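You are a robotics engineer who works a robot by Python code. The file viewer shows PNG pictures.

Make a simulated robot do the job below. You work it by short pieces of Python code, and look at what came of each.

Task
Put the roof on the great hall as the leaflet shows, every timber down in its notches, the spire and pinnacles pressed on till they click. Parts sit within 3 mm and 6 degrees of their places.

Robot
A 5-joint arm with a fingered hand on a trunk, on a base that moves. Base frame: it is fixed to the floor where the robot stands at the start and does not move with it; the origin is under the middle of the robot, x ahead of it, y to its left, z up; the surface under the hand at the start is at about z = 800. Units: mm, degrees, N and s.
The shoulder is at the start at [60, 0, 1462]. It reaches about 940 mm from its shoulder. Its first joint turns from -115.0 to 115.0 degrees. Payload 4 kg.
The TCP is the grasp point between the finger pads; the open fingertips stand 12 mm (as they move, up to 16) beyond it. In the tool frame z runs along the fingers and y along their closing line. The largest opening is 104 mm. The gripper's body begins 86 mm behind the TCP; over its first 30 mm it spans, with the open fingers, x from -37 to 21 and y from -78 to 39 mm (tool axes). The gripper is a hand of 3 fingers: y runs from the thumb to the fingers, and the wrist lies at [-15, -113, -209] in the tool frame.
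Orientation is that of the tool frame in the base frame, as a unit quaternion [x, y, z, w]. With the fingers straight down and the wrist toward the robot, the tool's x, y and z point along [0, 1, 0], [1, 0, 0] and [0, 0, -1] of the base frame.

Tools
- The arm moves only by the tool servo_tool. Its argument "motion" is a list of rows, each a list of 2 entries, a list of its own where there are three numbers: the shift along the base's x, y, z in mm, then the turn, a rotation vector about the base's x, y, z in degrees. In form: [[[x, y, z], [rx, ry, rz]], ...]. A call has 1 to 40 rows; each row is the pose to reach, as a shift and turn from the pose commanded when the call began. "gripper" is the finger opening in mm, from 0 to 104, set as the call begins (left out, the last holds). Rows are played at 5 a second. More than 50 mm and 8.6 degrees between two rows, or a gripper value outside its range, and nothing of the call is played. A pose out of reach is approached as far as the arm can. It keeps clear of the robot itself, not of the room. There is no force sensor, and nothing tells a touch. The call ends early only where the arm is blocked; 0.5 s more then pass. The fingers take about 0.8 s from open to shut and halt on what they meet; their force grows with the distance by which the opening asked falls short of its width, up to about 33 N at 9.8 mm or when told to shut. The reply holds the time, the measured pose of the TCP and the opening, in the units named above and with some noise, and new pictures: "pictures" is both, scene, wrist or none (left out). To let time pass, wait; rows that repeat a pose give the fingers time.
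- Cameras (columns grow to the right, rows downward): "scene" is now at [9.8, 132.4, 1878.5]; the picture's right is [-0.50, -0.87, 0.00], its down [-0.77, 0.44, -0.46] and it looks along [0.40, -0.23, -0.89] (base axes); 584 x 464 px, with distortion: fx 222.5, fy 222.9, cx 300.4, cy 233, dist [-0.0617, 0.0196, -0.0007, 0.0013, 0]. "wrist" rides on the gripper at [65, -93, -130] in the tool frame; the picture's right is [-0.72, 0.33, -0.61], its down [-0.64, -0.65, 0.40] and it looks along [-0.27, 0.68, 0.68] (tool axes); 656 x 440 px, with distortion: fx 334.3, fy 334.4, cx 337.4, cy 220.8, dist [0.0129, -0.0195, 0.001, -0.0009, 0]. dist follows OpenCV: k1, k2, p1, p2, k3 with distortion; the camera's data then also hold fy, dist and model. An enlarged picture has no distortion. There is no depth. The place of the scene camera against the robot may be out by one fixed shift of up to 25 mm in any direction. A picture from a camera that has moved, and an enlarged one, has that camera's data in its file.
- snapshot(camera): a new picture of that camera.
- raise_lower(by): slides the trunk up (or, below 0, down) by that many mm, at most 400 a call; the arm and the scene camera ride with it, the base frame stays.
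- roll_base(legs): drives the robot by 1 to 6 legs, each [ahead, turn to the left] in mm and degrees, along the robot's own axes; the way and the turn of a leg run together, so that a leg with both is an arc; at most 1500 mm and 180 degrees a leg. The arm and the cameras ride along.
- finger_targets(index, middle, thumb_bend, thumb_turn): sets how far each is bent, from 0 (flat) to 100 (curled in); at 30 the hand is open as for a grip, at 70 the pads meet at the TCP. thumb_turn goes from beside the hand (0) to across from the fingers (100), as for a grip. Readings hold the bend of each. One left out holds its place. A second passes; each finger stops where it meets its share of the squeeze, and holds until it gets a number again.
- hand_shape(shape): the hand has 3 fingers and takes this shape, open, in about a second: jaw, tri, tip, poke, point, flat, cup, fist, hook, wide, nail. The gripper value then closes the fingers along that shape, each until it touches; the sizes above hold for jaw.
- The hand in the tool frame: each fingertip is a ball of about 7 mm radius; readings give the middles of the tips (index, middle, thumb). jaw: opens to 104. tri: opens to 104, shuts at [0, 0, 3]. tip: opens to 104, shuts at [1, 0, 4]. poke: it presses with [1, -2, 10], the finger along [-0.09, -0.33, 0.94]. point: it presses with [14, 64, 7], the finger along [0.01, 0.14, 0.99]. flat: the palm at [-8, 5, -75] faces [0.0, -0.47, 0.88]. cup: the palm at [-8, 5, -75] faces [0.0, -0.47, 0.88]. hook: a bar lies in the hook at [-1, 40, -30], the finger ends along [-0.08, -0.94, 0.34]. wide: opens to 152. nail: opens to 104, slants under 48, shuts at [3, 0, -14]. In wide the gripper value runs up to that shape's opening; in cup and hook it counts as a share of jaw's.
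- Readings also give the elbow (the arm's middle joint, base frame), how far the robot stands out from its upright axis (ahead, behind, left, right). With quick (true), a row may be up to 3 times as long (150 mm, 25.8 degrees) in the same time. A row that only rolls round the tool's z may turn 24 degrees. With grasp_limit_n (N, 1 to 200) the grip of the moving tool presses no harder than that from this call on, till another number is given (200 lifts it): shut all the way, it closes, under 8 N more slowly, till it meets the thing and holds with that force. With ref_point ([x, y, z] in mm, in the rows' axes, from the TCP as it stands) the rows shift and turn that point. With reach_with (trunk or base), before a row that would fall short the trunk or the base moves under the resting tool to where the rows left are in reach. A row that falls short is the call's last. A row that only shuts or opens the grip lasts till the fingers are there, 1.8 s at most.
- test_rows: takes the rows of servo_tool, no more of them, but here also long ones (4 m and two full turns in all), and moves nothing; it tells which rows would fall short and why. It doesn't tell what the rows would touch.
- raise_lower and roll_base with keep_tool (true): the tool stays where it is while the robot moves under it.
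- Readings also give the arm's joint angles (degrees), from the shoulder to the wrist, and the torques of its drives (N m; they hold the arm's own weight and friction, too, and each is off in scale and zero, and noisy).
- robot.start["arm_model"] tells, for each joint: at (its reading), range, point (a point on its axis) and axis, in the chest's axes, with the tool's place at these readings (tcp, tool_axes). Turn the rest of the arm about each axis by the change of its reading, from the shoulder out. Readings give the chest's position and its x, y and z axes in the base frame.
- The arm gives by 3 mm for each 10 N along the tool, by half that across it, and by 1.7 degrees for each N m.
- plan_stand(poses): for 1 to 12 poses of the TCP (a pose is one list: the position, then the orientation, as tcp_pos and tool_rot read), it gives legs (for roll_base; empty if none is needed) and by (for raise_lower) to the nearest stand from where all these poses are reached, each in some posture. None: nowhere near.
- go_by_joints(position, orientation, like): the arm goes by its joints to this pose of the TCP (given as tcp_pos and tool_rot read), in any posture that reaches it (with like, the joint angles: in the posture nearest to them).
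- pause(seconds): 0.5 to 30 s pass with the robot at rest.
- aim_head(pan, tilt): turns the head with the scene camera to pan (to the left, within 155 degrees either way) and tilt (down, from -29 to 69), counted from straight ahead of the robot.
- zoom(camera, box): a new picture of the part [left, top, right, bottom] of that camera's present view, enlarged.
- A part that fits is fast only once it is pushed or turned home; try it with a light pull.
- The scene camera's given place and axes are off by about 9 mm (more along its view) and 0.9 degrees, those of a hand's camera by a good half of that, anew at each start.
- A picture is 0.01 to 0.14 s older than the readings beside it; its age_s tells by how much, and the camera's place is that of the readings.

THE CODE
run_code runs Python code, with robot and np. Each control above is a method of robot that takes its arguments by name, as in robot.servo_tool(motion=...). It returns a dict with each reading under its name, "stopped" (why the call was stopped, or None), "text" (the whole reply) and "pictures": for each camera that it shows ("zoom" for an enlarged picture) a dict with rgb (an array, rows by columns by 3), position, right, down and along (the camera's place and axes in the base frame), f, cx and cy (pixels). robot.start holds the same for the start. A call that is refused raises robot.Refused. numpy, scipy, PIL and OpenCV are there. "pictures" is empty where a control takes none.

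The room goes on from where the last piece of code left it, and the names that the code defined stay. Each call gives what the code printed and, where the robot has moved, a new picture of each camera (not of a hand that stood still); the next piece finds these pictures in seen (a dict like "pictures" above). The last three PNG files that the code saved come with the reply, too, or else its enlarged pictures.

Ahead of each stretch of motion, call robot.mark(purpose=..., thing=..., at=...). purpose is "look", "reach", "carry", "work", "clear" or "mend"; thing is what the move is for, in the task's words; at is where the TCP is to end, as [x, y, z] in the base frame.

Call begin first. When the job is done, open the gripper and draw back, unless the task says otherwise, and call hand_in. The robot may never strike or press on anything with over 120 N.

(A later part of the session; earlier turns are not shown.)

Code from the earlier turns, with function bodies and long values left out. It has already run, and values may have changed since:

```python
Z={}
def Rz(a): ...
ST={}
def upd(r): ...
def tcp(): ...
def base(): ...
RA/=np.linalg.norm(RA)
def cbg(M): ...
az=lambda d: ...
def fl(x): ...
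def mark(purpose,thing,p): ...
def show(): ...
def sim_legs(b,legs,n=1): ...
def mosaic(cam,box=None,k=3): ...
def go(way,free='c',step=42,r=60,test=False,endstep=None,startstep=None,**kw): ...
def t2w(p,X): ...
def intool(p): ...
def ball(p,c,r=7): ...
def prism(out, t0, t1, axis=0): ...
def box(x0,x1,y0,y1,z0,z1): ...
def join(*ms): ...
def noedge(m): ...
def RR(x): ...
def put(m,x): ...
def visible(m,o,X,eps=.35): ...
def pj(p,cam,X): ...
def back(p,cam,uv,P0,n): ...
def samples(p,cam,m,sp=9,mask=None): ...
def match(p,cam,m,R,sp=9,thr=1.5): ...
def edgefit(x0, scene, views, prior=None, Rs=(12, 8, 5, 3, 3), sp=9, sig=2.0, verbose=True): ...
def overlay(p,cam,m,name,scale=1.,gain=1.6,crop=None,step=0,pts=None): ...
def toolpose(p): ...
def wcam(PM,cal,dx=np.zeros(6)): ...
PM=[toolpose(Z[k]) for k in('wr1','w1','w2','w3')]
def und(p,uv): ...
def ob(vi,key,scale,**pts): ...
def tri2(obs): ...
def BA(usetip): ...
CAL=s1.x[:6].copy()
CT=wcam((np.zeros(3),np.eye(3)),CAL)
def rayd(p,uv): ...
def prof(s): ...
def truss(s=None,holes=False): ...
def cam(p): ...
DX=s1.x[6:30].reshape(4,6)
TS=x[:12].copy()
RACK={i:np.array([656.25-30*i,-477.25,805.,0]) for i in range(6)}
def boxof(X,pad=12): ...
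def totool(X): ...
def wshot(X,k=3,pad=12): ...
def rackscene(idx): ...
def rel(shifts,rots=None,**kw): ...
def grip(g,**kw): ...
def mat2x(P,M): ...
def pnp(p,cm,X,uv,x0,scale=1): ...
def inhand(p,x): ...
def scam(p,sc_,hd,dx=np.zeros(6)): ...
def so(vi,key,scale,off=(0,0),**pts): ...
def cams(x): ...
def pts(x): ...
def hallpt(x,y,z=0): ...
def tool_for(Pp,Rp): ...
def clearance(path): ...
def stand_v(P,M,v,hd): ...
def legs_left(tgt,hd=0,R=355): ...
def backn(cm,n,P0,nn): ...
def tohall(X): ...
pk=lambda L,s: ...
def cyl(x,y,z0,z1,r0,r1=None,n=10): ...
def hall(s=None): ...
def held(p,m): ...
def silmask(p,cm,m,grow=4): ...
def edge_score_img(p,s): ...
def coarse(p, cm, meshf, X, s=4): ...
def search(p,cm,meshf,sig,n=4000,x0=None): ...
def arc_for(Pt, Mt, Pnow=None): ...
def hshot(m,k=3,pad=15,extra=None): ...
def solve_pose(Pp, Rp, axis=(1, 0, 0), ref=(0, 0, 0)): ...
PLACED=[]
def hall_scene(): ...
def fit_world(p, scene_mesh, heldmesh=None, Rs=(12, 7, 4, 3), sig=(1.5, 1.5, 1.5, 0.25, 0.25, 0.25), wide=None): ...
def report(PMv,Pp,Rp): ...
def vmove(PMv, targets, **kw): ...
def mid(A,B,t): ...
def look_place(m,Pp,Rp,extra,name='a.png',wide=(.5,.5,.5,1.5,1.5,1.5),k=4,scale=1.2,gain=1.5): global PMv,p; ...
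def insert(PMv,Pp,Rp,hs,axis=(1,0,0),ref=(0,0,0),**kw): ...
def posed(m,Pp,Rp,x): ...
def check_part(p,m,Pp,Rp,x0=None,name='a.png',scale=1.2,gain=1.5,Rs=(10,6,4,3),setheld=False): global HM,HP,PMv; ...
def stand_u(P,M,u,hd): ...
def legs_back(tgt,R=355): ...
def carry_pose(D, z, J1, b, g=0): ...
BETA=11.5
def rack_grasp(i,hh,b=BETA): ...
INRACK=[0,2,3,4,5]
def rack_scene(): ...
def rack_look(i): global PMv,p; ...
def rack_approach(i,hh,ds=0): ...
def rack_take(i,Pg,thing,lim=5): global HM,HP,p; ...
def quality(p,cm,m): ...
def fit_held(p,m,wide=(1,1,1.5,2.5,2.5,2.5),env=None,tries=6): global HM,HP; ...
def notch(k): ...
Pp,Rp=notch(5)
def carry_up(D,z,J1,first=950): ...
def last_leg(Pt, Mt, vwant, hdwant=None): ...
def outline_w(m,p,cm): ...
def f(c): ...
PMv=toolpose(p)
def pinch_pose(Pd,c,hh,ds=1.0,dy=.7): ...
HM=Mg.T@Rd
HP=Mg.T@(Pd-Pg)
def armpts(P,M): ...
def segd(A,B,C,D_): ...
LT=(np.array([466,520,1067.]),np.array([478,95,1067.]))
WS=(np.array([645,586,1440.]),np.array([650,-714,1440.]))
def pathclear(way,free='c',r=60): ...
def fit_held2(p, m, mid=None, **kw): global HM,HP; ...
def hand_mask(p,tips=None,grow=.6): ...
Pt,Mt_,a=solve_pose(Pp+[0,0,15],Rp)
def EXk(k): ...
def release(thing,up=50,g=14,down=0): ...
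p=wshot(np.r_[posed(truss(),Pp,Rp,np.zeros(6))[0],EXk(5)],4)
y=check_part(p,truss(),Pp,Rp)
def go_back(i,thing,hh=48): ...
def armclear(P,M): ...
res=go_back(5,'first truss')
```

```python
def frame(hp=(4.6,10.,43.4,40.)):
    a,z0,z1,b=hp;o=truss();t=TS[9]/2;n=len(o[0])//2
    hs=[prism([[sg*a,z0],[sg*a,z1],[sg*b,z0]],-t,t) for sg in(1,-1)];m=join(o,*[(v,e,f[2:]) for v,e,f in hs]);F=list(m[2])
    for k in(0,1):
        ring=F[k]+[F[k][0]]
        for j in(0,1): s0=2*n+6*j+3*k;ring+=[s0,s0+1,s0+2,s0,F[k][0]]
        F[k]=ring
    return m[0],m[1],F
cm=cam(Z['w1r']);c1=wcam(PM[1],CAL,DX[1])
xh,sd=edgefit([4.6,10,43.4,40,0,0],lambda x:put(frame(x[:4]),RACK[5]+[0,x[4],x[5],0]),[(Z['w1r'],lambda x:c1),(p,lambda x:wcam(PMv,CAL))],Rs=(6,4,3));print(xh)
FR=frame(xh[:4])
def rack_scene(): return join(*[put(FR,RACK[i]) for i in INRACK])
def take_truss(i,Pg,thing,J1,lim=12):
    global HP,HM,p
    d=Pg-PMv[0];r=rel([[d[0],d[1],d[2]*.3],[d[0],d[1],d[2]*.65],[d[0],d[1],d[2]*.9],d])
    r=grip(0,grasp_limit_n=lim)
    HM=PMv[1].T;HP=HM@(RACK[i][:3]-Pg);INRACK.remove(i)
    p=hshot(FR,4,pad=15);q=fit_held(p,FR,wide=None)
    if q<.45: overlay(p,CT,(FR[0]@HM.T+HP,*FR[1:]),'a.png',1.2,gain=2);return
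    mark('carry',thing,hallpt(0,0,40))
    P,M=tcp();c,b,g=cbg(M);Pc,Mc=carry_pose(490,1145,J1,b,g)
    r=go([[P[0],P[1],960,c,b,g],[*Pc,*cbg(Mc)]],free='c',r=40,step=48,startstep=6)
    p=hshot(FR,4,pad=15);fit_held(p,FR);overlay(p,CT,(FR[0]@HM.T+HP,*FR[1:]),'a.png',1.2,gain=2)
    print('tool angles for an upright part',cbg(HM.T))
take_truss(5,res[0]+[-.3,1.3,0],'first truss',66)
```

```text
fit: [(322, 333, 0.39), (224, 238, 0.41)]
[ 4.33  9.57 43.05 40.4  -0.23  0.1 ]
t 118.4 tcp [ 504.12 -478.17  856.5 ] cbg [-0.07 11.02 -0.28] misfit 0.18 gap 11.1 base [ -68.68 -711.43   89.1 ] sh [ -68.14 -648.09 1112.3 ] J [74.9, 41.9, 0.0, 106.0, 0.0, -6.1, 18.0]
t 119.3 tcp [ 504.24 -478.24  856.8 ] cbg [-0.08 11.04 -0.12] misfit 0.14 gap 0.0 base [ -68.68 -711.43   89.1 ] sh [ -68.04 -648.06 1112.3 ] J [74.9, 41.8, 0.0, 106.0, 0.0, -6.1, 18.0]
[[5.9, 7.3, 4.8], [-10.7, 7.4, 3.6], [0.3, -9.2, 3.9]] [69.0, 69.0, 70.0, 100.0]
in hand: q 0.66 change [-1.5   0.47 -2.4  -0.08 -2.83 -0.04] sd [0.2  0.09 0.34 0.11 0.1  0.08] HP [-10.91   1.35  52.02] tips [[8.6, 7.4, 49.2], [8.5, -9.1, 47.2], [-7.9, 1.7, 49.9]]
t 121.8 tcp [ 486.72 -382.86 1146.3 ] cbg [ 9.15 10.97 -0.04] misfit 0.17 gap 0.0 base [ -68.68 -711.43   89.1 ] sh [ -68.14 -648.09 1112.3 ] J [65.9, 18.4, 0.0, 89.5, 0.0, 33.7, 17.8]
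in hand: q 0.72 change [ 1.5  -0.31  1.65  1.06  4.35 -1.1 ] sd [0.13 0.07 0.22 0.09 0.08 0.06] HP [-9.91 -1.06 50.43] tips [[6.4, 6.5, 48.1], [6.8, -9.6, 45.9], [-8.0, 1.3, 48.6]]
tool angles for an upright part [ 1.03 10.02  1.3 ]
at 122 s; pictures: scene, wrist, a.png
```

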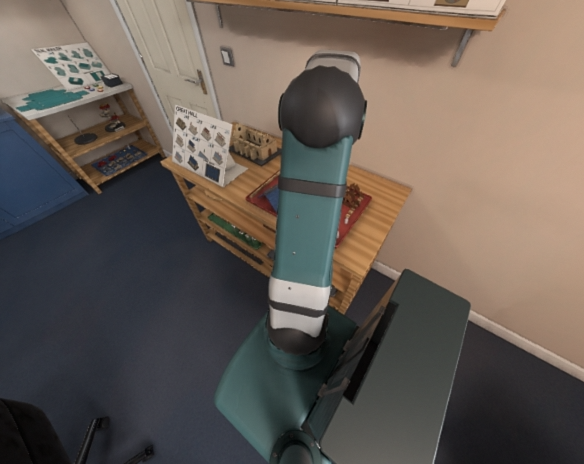

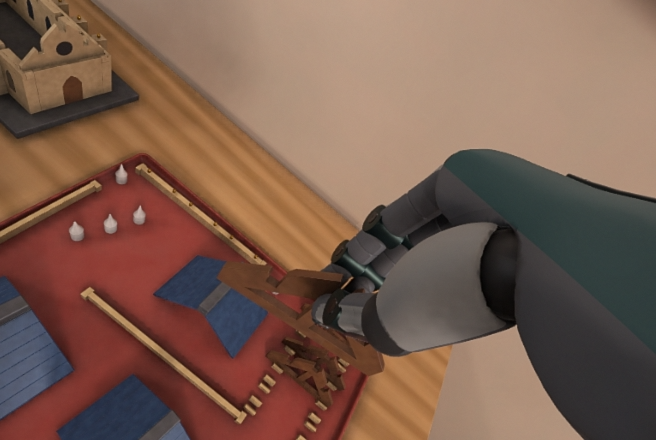

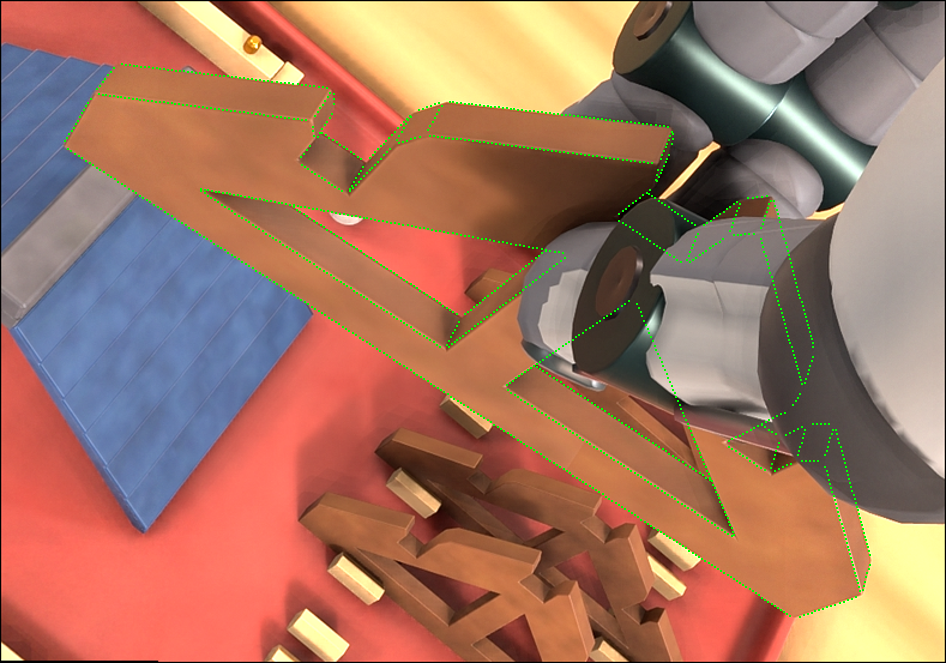

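```python
Z['w7']=mosaic('wrist',[0,0,280,440],3)
def drive_left(k,v,hd):
    global Pp,Rp,Pt,Mt_,p
    Pp,Rp=notch(k);Pt,Mt_=tool_for(Pp,Rp);tgt,D=stand_v(Pt,Mt_,v,hd);legs=legs_left(tgt,hd,R=360);print(legs,'D',D,'clear',clearance(sim_legs(base(),legs,20)))
    r=upd(robot.roll_base(legs=legs[:2]));show()
    p=hshot(FR,4,pad=15);fit_held(p,FR);overlay(p,CT,(FR[0]@HM.T+HP,*FR[1:]),'a.png',1.2,gain=2)
    Pt,Mt_=tool_for(Pp,Rp);print(Pt,cbg(Mt_));return last_leg(Pt,Mt_,v)
leg=drive_left(4,903,-18)
```

```text
[[1280.715, 0.0], [559.832, -89.1], [131.424, -18.0]] D 657.8728867006469 clear 42.00025179809995
t 132.5 tcp [ 636.42  367.54 1145.3 ] cbg [-81.42  11.27   0.01] misfit -0.01 gap 0.0 base [309.33 925.11  -1.  ] sh [ 371.48  923.03 1111.61] J [66.0, 18.5, 0.0, 89.6, 0.0, 33.5, 18.2]
in hand: q 0.71 change [0.43 0.42 0.   0.46 0.01 1.44] sd [0.16 0.07 0.23 0.09 0.09 0.06] HP [-9.13 -0.59 50.58] tips [[6.6, 6.9, 48.5], [6.1, -10.2, 46.0], [-7.3, 1.2, 48.5]]
[672.22 119.89 925.2 ] [-92.96   9.56   1.32]
leg [159.485, -13.977] ends [466.87 903.   -14.98] D 655.4460201428526 clear 41.99999113244621
at 132 s; pictures: scene, wrist, a.png
```

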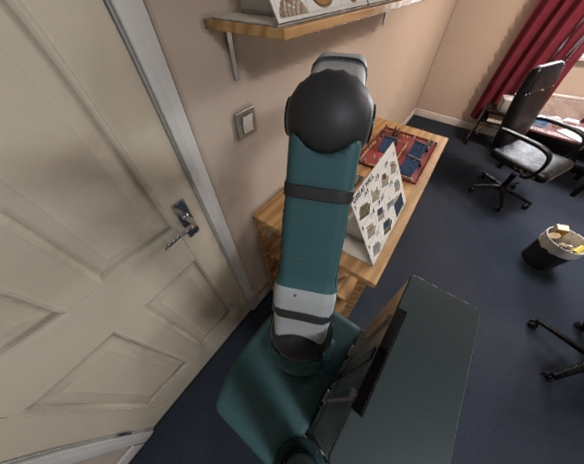

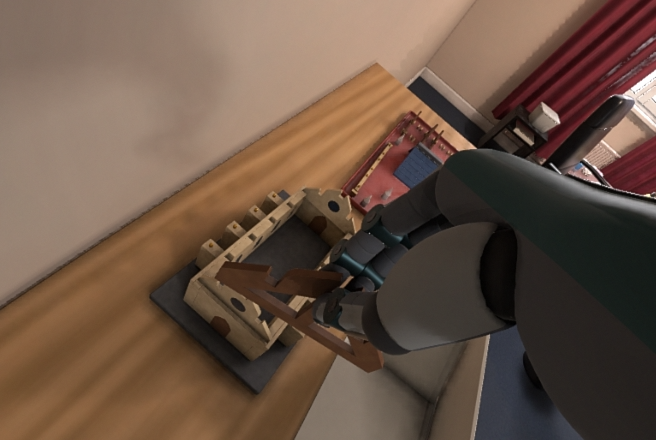

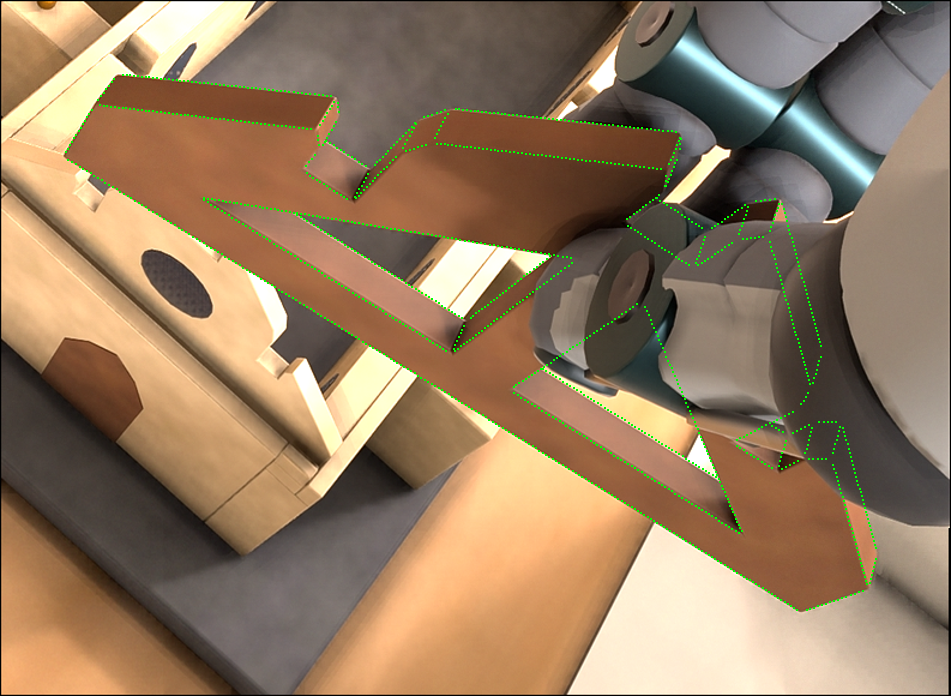

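```python
def legclear(legs):
    b=base();P,M=tcp();s,e,w=armpts(P,M);hb=P+M@[-8,-20,-90];out=[]
    for q in sim_legs(b,legs,8):
        f=lambda X:Rz(q[2]-b[2])@(X-[b[0],b[1],0])+[q[0],q[1],0]
        out.append([round(min(segd(f(s),f(e),*L)-57,segd(f(e),f(w),*L)-52,segd(f(w),f(hb),*L)-50,segd(f(hb),f(P+M@[0,0,-22]),*L)-35)) for L in(LT,WS)])
    return np.min(out,0)
def to_notch(k,leg,thing):
    global Pt,Mt_
    cl=legclear([leg]);print('leg clear',cl)
    if min(cl)<18: return
    Pt,Mt_=tool_for(Pp,Rp);mark('carry',thing,Pt)
    r=upd(robot.roll_base(legs=[leg]));show()
    Pt,Mt_,a=solve_pose(Pp+[0,0,15],Rp);print(Pt,cbg(Mt_),'rest',a);P,M=tcp()
    way=[[Pt[0],Pt[1],1030,*cbg(Mt_)],[*Pt,*cbg(Mt_)]]
    if P[0]<580: way=[[630,P[1]-30,P[2]-10,*cbg(Mt_)]]+way
    cl=pathclear(way,r=45);print('arm clear',cl)
    if min(cl)<15: return
    r=go(way,r=45,step=46,endstep=8)
    return look_place(FR,Pp,Rp,EXk(k),gain=1.8)
d=to_notch(4,leg,'first truss')
```

```text
leg clear [155  35]
t 134.6 tcp [ 651.3   283.98 1144.9 ] cbg [-94.99  11.19  -0.04] misfit 0.18 gap 0.0 base [468.38 903.53 -14.9 ] sh [ 526.83  885.58 1111.59] J [65.9, 18.5, 0.0, 89.6, 0.0, 33.6, 18.2]
[672.3  119.89 940.2 ] [-92.95   9.47   1.32] rest -0.09314284174001279
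arm clear [115  39]
t 136.6 tcp [673.   119.29 940.6 ] cbg [-93.06   9.48   1.13] misfit -0.12 gap 0.0 base [468.38 903.53 -14.9 ] sh [ 526.67  885.43 1111.6 ] J [66.2, 60.5, 0.0, 52.5, 0.0, 27.8, 15.2]
in hand: q 0.71 change [ 0.06  0.06  0.2  -0.2   0.26 -0.29] sd [0.15 0.07 0.22 0.09 0.08 0.06] HP [-9.2  -0.75 50.36] tips [[6.5, 6.8, 48.3], [6.1, -10.2, 45.8], [-7.4, 1.1, 48.3]]
fit: [(709, 716, 0.45)]
tool corr [ 0.16 -0.38 -0.25 -0.1  -0.26  0.08] sd [0.05 0.09 0.07 0.07 0.04 0.02]
part - place (part axes): shift [ 0.64  0.96 15.46] turn [-0.05  0.43 -0.31]
at 137 s; pictures: scene, wrist, a.png
```

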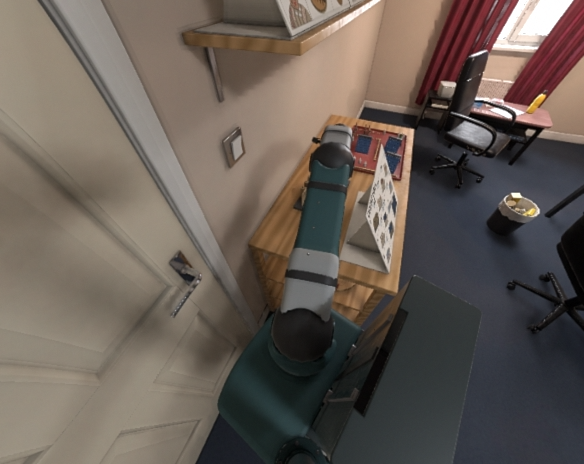

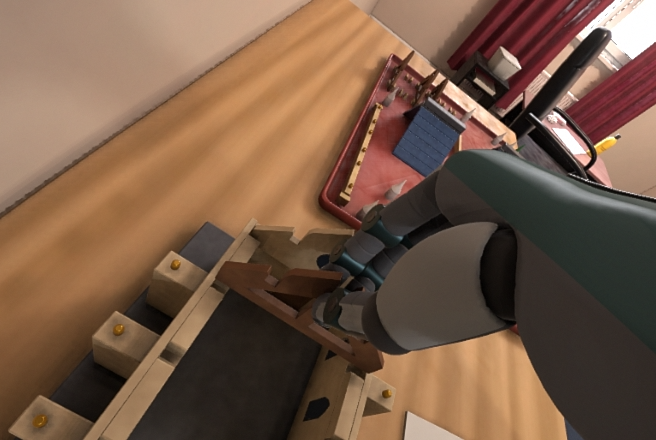

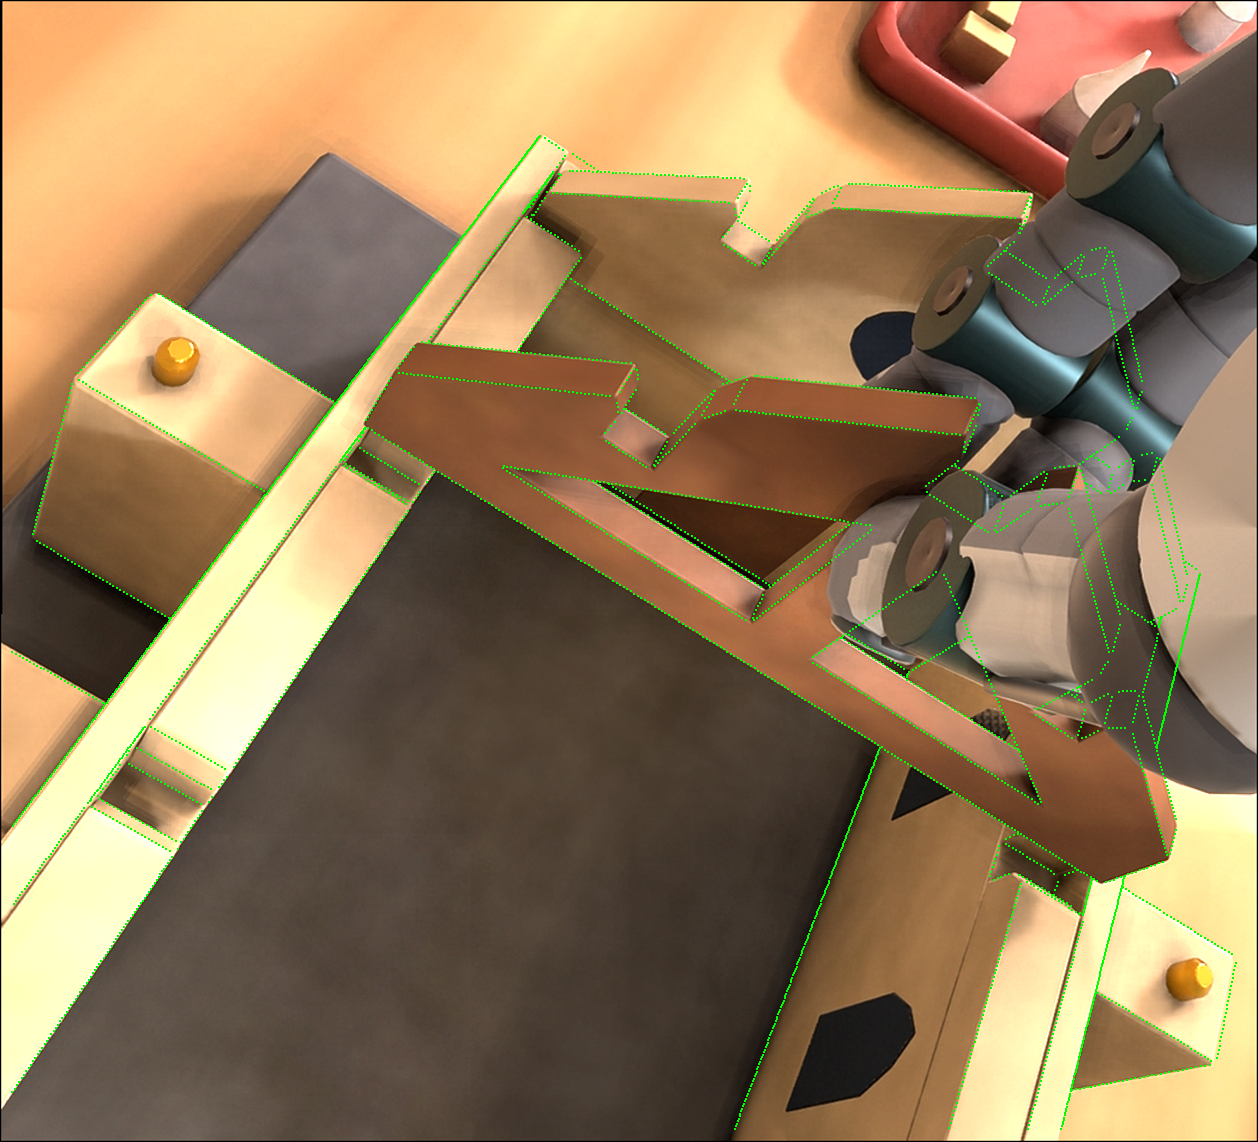

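```python
def set_truss(k,thing):
    global p,y
    r=insert(PMv,Pp+Rp@[0,-.3,0],Rp,[14,11.5,7,3,.5])
    p=hshot(FR,4,pad=12,extra=EXk(k));y=check_part(p,FR,Pp,Rp,[0,-.3,.7,0,0,0],setheld=True,Rs=(16,10,6,4,3),gain=1.6)
    if abs(y[0])<1 and abs(y[1])<1.1 and y[2]<2.6 and abs(y[4])<2.5:
        r=release(thing,55,down=max(0,y[2]-.4))
        p=wshot(np.r_[posed(FR,Pp,Rp,np.zeros(6))[0],EXk(k)],4);y=check_part(p,FR,Pp,Rp,gain=1.6)
        if np.abs(y[:3]).max()<1.3 and np.abs(y[3:]).max()<1.5: PLACED.append(posed(FR,Pp,Rp,y));print('placed');return True
ok=set_truss(4,'first truss')
```

```text
target [672.27 119.96 924.99] [-92.66   9.3    1.58] rest turn -0.46
t 137.8 tcp [671.92 120.55 928.4 ] cbg [-92.43   9.24   1.91] misfit 0.19 gap 0.0 base [468.38 903.53 -14.9 ] sh [ 527.33  887.17 1111.81] J [66.3, 61.1, 0.0, 53.7, 0.0, 25.3, 14.5]
fit: [(765, 780, 0.47)]
fit: [(191, 434, 1.22)]
tool corr [-0.11 -0.71  1.   -0.04 -0.19  0.01] | part - place: shift [ 1.02 -2.18  0.68] turn [-1.88 -0.84 -2.5 ] sd [0.2  0.12 0.41 0.15 0.21 0.15]
at 138 s; pictures: scene, wrist, a.png
```

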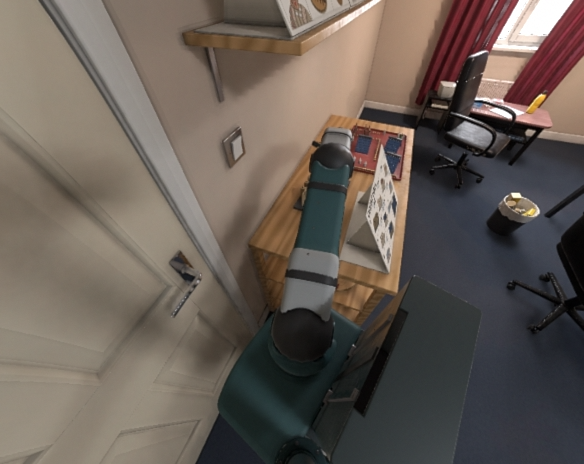

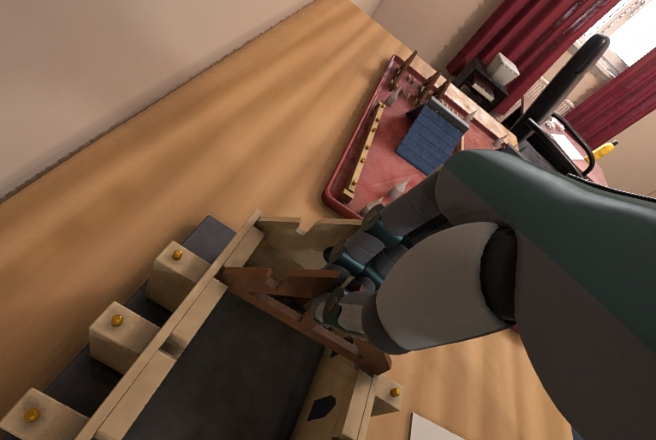

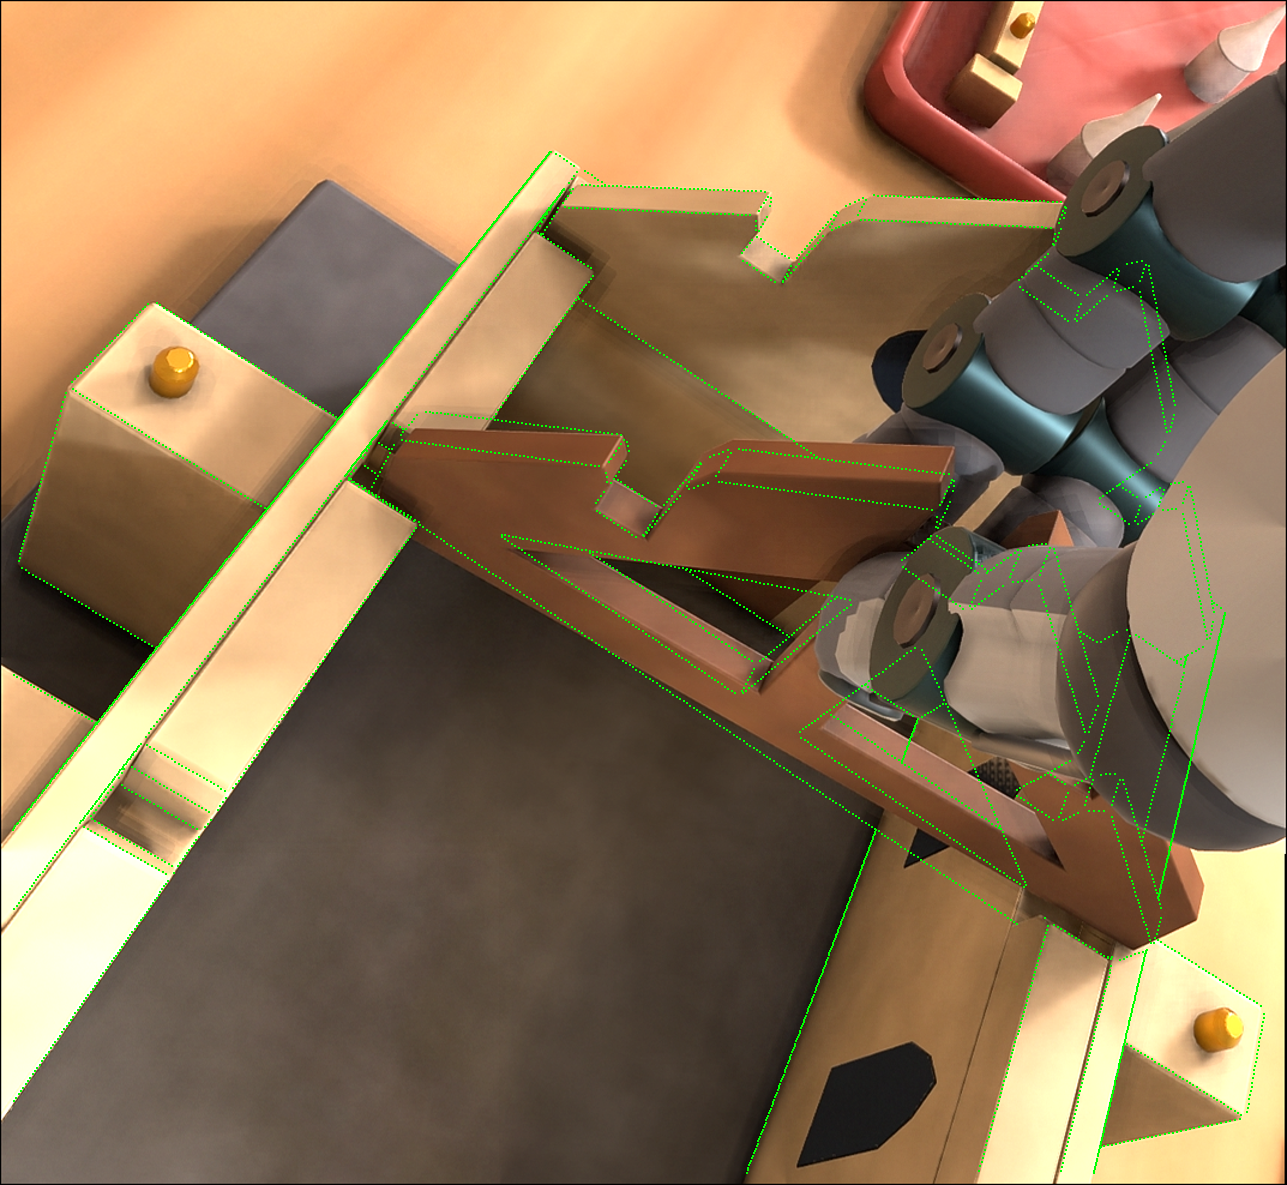

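```python
y=check_part(p,FR,Pp,Rp,[0,-3,5,-5,0,0],setheld=True,Rs=(20,14,8,5,3),gain=1.6)
print(PMv[0],cbg(PMv[1]),'tips',((np.array(ST['fingertips'])-HP)@HM))
```

```text
fit: [(774, 777, 0.47)]
fit: [(427, 432, 0.33)]
tool corr [-0.12 -0.71  1.01 -0.04 -0.19  0.01] | part - place: shift [ 0.45 -3.62  5.04] turn [-5.08  0.12  0.07] sd [0.11 0.07 0.22 0.08 0.08 0.06]
[672.33 119.28 929.2 ] [-92.46   9.42   1.98] tips [[  6.68   6.4   48.26]
 [  6.28 -10.35  44.33]
 [ -7.22   0.69  47.61]]
at 138 s; pictures: a.png
```

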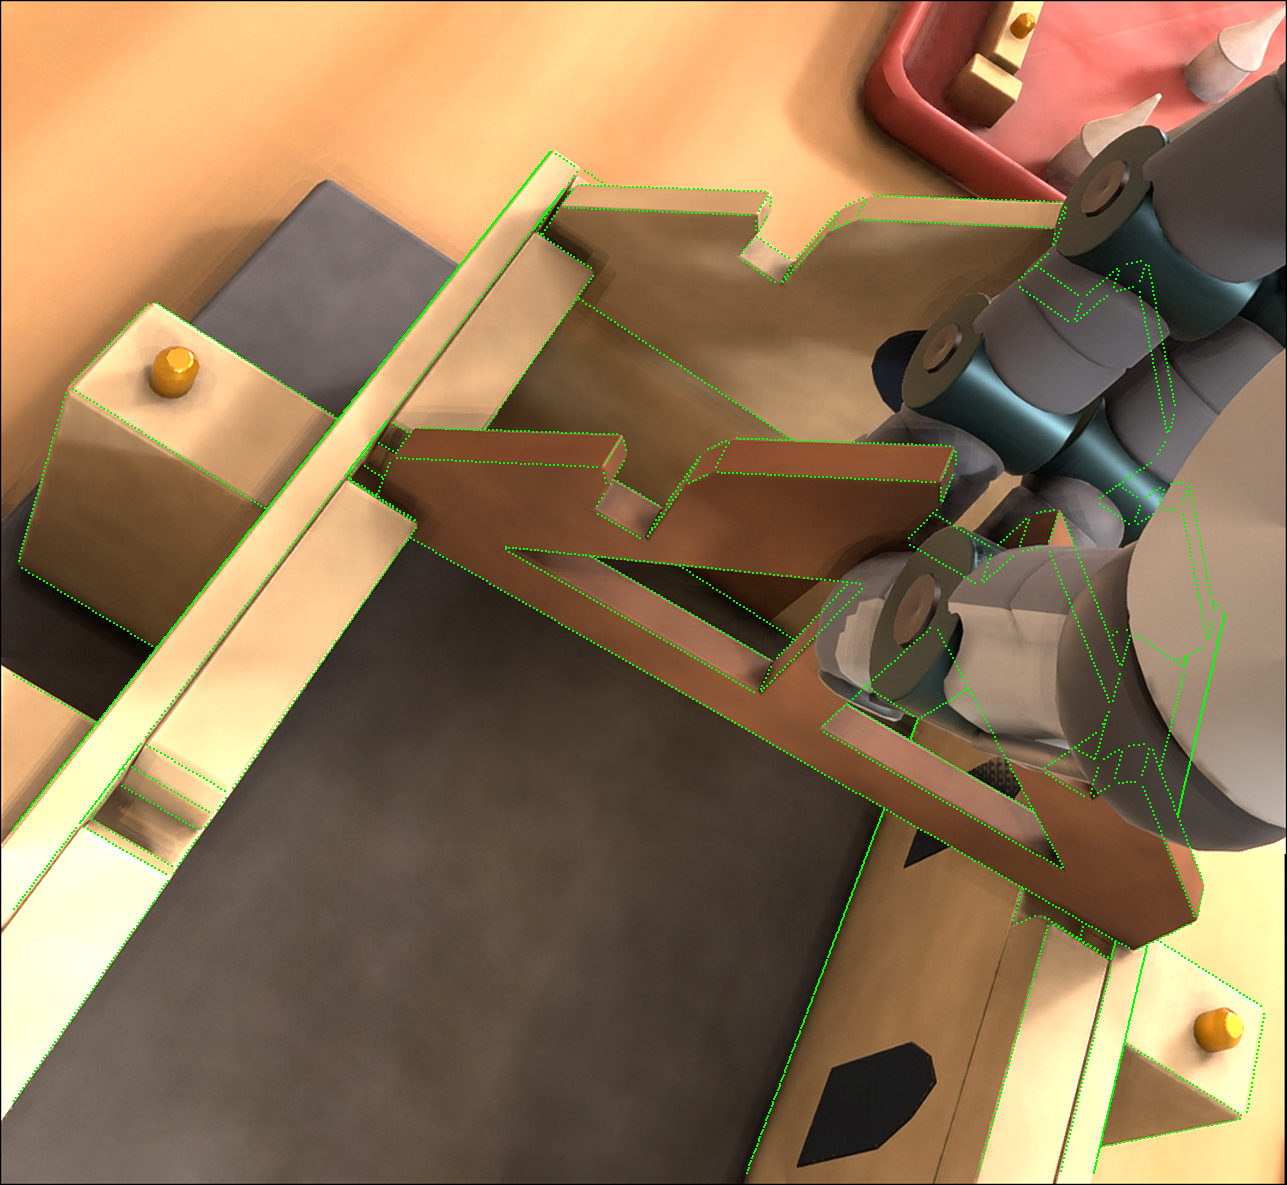

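```python
mark('mend','first truss',tool_for(Pp,Rp)[0])
S=lambda yy,zz:Rp@np.array([-.2,yy,zz])
r=rel([S(0,4),S(1,5.5),S(3.3,5.5),S(3.7,5.2),S(3.7,4),S(3,2.2),S(2,.8)])
p=hshot(FR,4,pad=12,extra=EXk(4))
def best_check(p,m,Pp,Rp,cands,**kw):
    PM_=toolpose(p);env=hall_scene()
    x,sd=edgefit(np.zeros(6),lambda x:join(env,noedge(posed(m,Pp,Rp,np.array(cands[0],float)))),[(p,lambda x:wcam(PM_,CAL,x))],prior=lambda x:x/[1.5,1.5,1.5,.25,.25,.25],Rs=(12,7,4,3),sp=11,verbose=False);cm=wcam(PM_,CAL,x);out=[]
    for c in cands:
        c=np.array(c,float);f=lambda y:join(noedge(env),posed(m,Pp,Rp,y))
        y,sd=edgefit(c,f,[(p,lambda y:cm)],prior=lambda y:(y-c)/3,Rs=(18,10,6,3),sp=8,verbose=False);out.append((quality(p,cm,f(y)),y))
        if out[-1][0]>.68: break
    q,y=max(out,key=lambda a:a[0]);print('q %.2f'%q)
    return check_part(p,m,Pp,Rp,y,Rs=(4,3),**kw)
y=best_check(p,FR,Pp,Rp,[[0,0,2.5,-2.5,0,0],[0,0,5,-5,0,0],[0,-3,5,-5,0,0],[0,0,0,0,0,0]],setheld=True,gain=1.6)
```

```text
t 139.4 tcp [673.42 120.03 929.8 ] cbg [-92.44   9.26   2.03] misfit 0.06 gap 0.0 base [468.38 903.53 -14.9 ] sh [ 527.51  886.92 1111.7 ] J [66.1, 60.9, 0.0, 54.0, 0.0, 25.2, 14.6]
q 0.76
fit: [(770, 778, 0.45)]
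fit: [(431, 435, 0.33)]
tool corr [-0.14 -0.53 -0.65 -0.01 -0.21  0.05] | part - place: shift [ 0.13 -1.05  4.84] turn [-4.98  0.29 -0.29] sd [0.11 0.07 0.21 0.08 0.08 0.06]
at 139 s; pictures: scene, wrist, a.png
```

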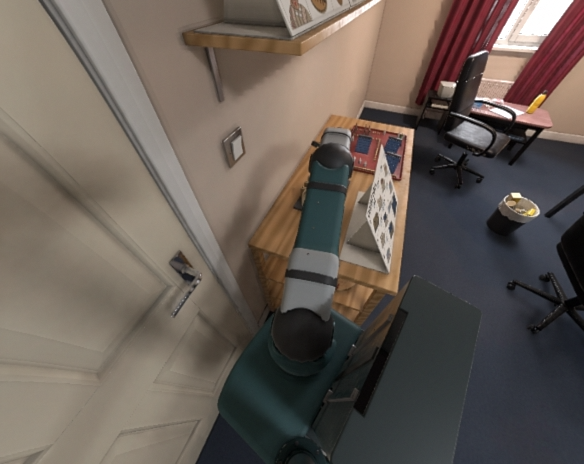

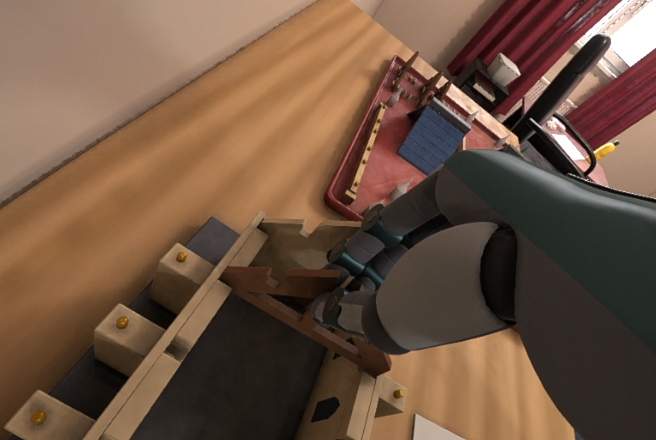

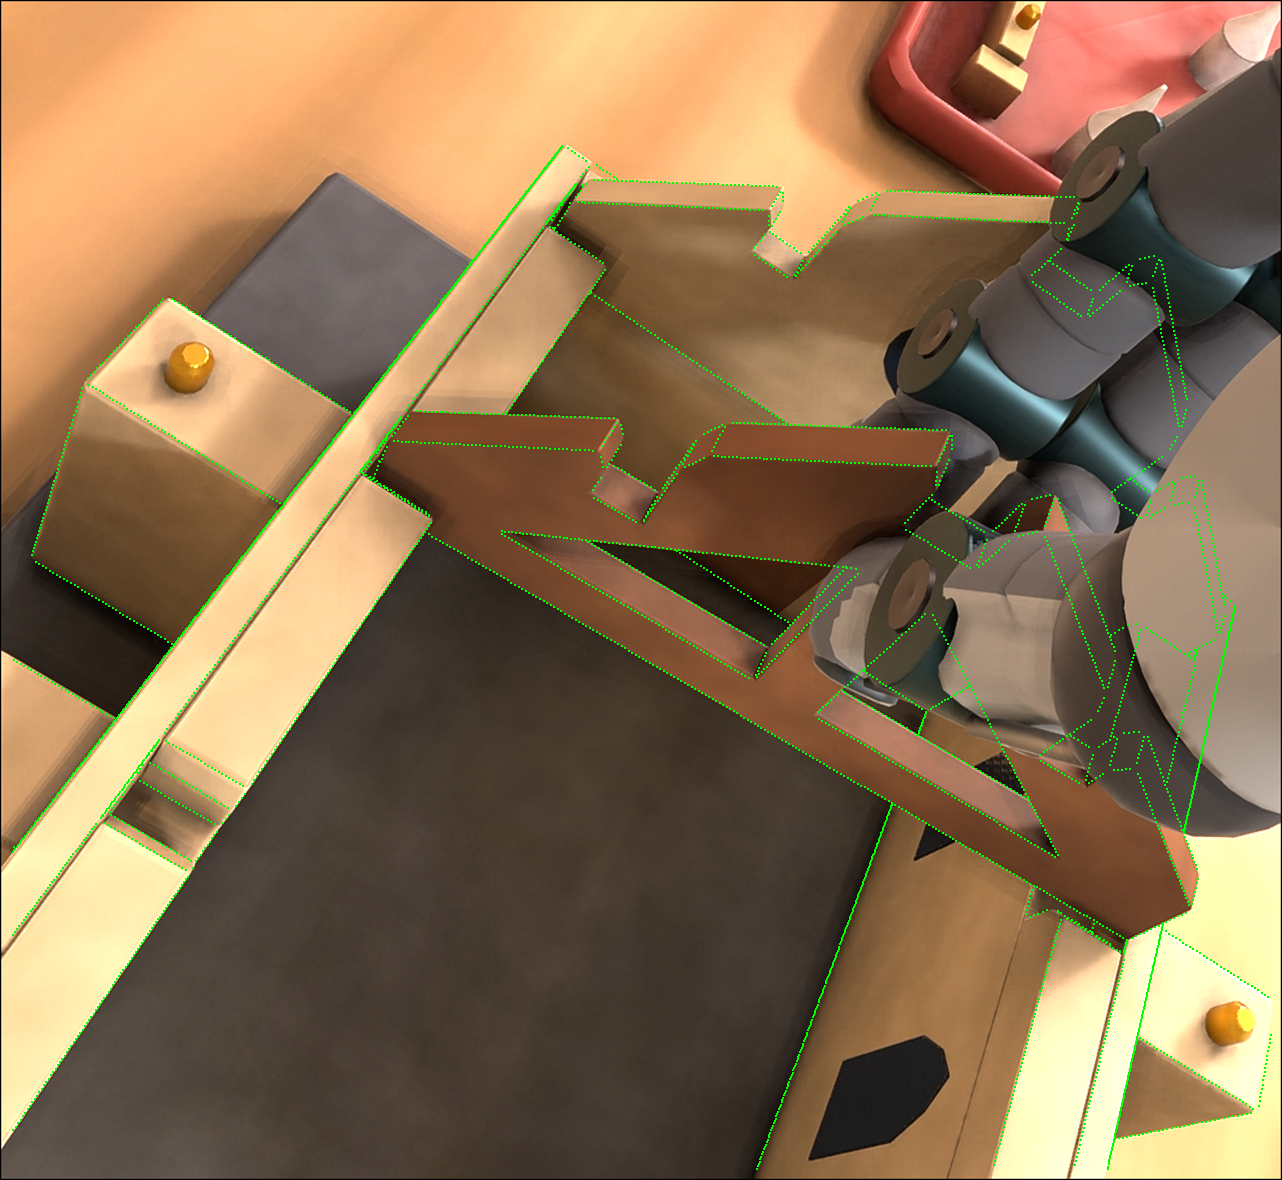

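```python
S=lambda yy,zz:Rp@np.array([0,yy,zz])
r=rel([S(.5,3.8),S(2,4.2),S(2.2,4.2),S(2.2,4),S(2.1,2),S(1.8,-.5)])
p=hshot(FR,4,pad=12,extra=EXk(4))
y=best_check(p,FR,Pp,Rp,[[0,0,3,-3,0,0],[0,0,5,-5,0,0],[0,0,0,0,0,0]],setheld=True,gain=1.6)
```

```text
t 141.1 tcp [673.46 120.25 927.2 ] cbg [-92.42   9.34   1.78] misfit 0.16 gap 0.0 base [468.38 903.53 -15.  ] sh [ 526.33  886.26 1112.71] J [66.1, 61.1, 0.0, 53.9, 0.0, 25.3, 14.7]
q 0.76
fit: [(768, 774, 0.47)]
fit: [(430, 438, 0.38)]
tool corr [ 0.43  0.14  0.4  -0.07 -0.18 -0.08] | part - place: shift [0.07 0.14 2.09] turn [-2.15  0.02  0.45] sd [0.11 0.07 0.22 0.09 0.08 0.07]
at 141 s; pictures: scene, wrist, a.png
```

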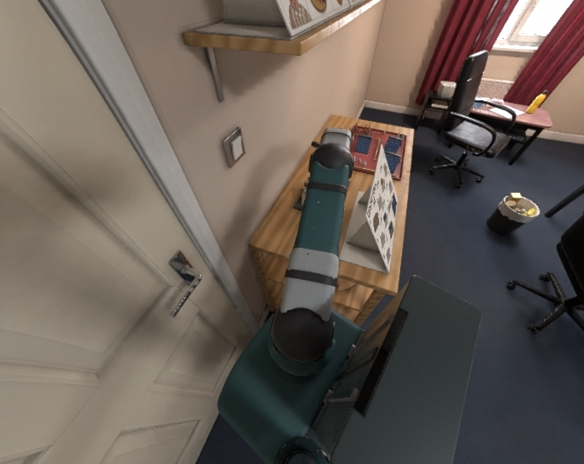

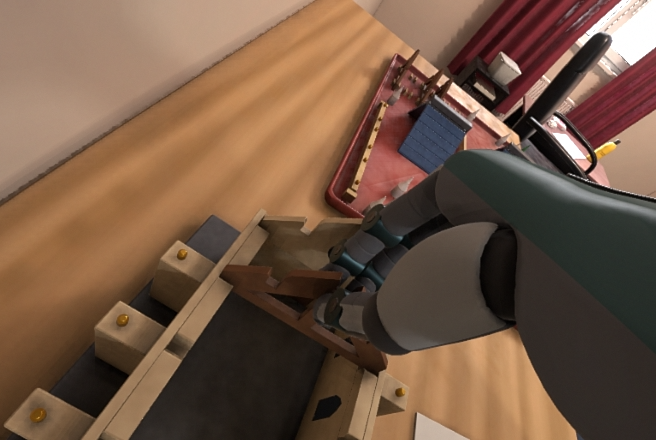

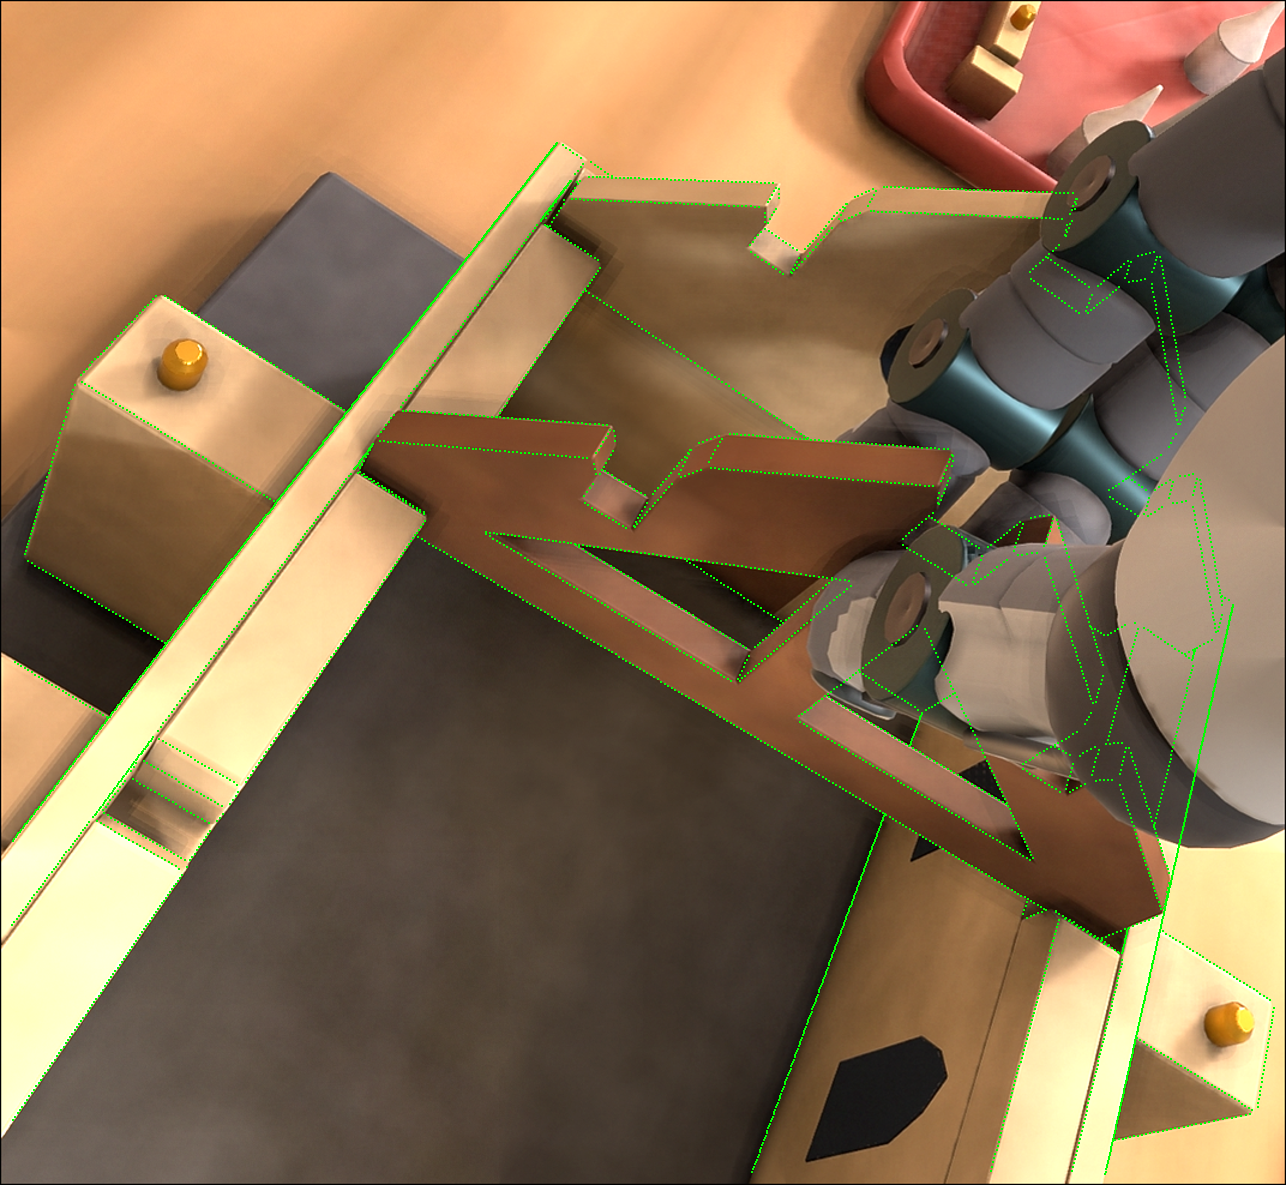

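```python
def finish_truss(k,thing):
    global p,y
    r=release(thing,55,down=0)
    p=wshot(np.r_[posed(FR,Pp,Rp,np.zeros(6))[0],EXk(k)],4);y=check_part(p,FR,Pp,Rp,gain=1.6)
    if np.abs(y[:3]).max()<1.3 and np.abs(y[3:]).max()<1.5: PLACED.append(posed(FR,Pp,Rp,y));print('placed');return True
ok=finish_truss(4,'first truss')
```

```text
t 143.3 tcp [674.45 120.42 980.4 ] cbg [-92.42   9.34   1.78] misfit 0.08 gap 12.9 base [468.38 903.53 -14.9 ] sh [ 526.45  886.19 1112.7 ] J [66.1, 57.3, 0.0, 52.0, 0.0, 30.9, 14.7]
fit: [(669, 673, 0.41)]
fit: [(458, 467, 0.38)]
tool corr [ 0.02 -0.25 -0.94 -0.07 -0.27  0.08] | part - place: shift [-0.14  0.42 -0.04] turn [ 0.06 -0.03  0.23] sd [0.13 0.12 0.32 0.12 0.09 0.08]
placed
at 143 s; pictures: scene, wrist, a.png
```

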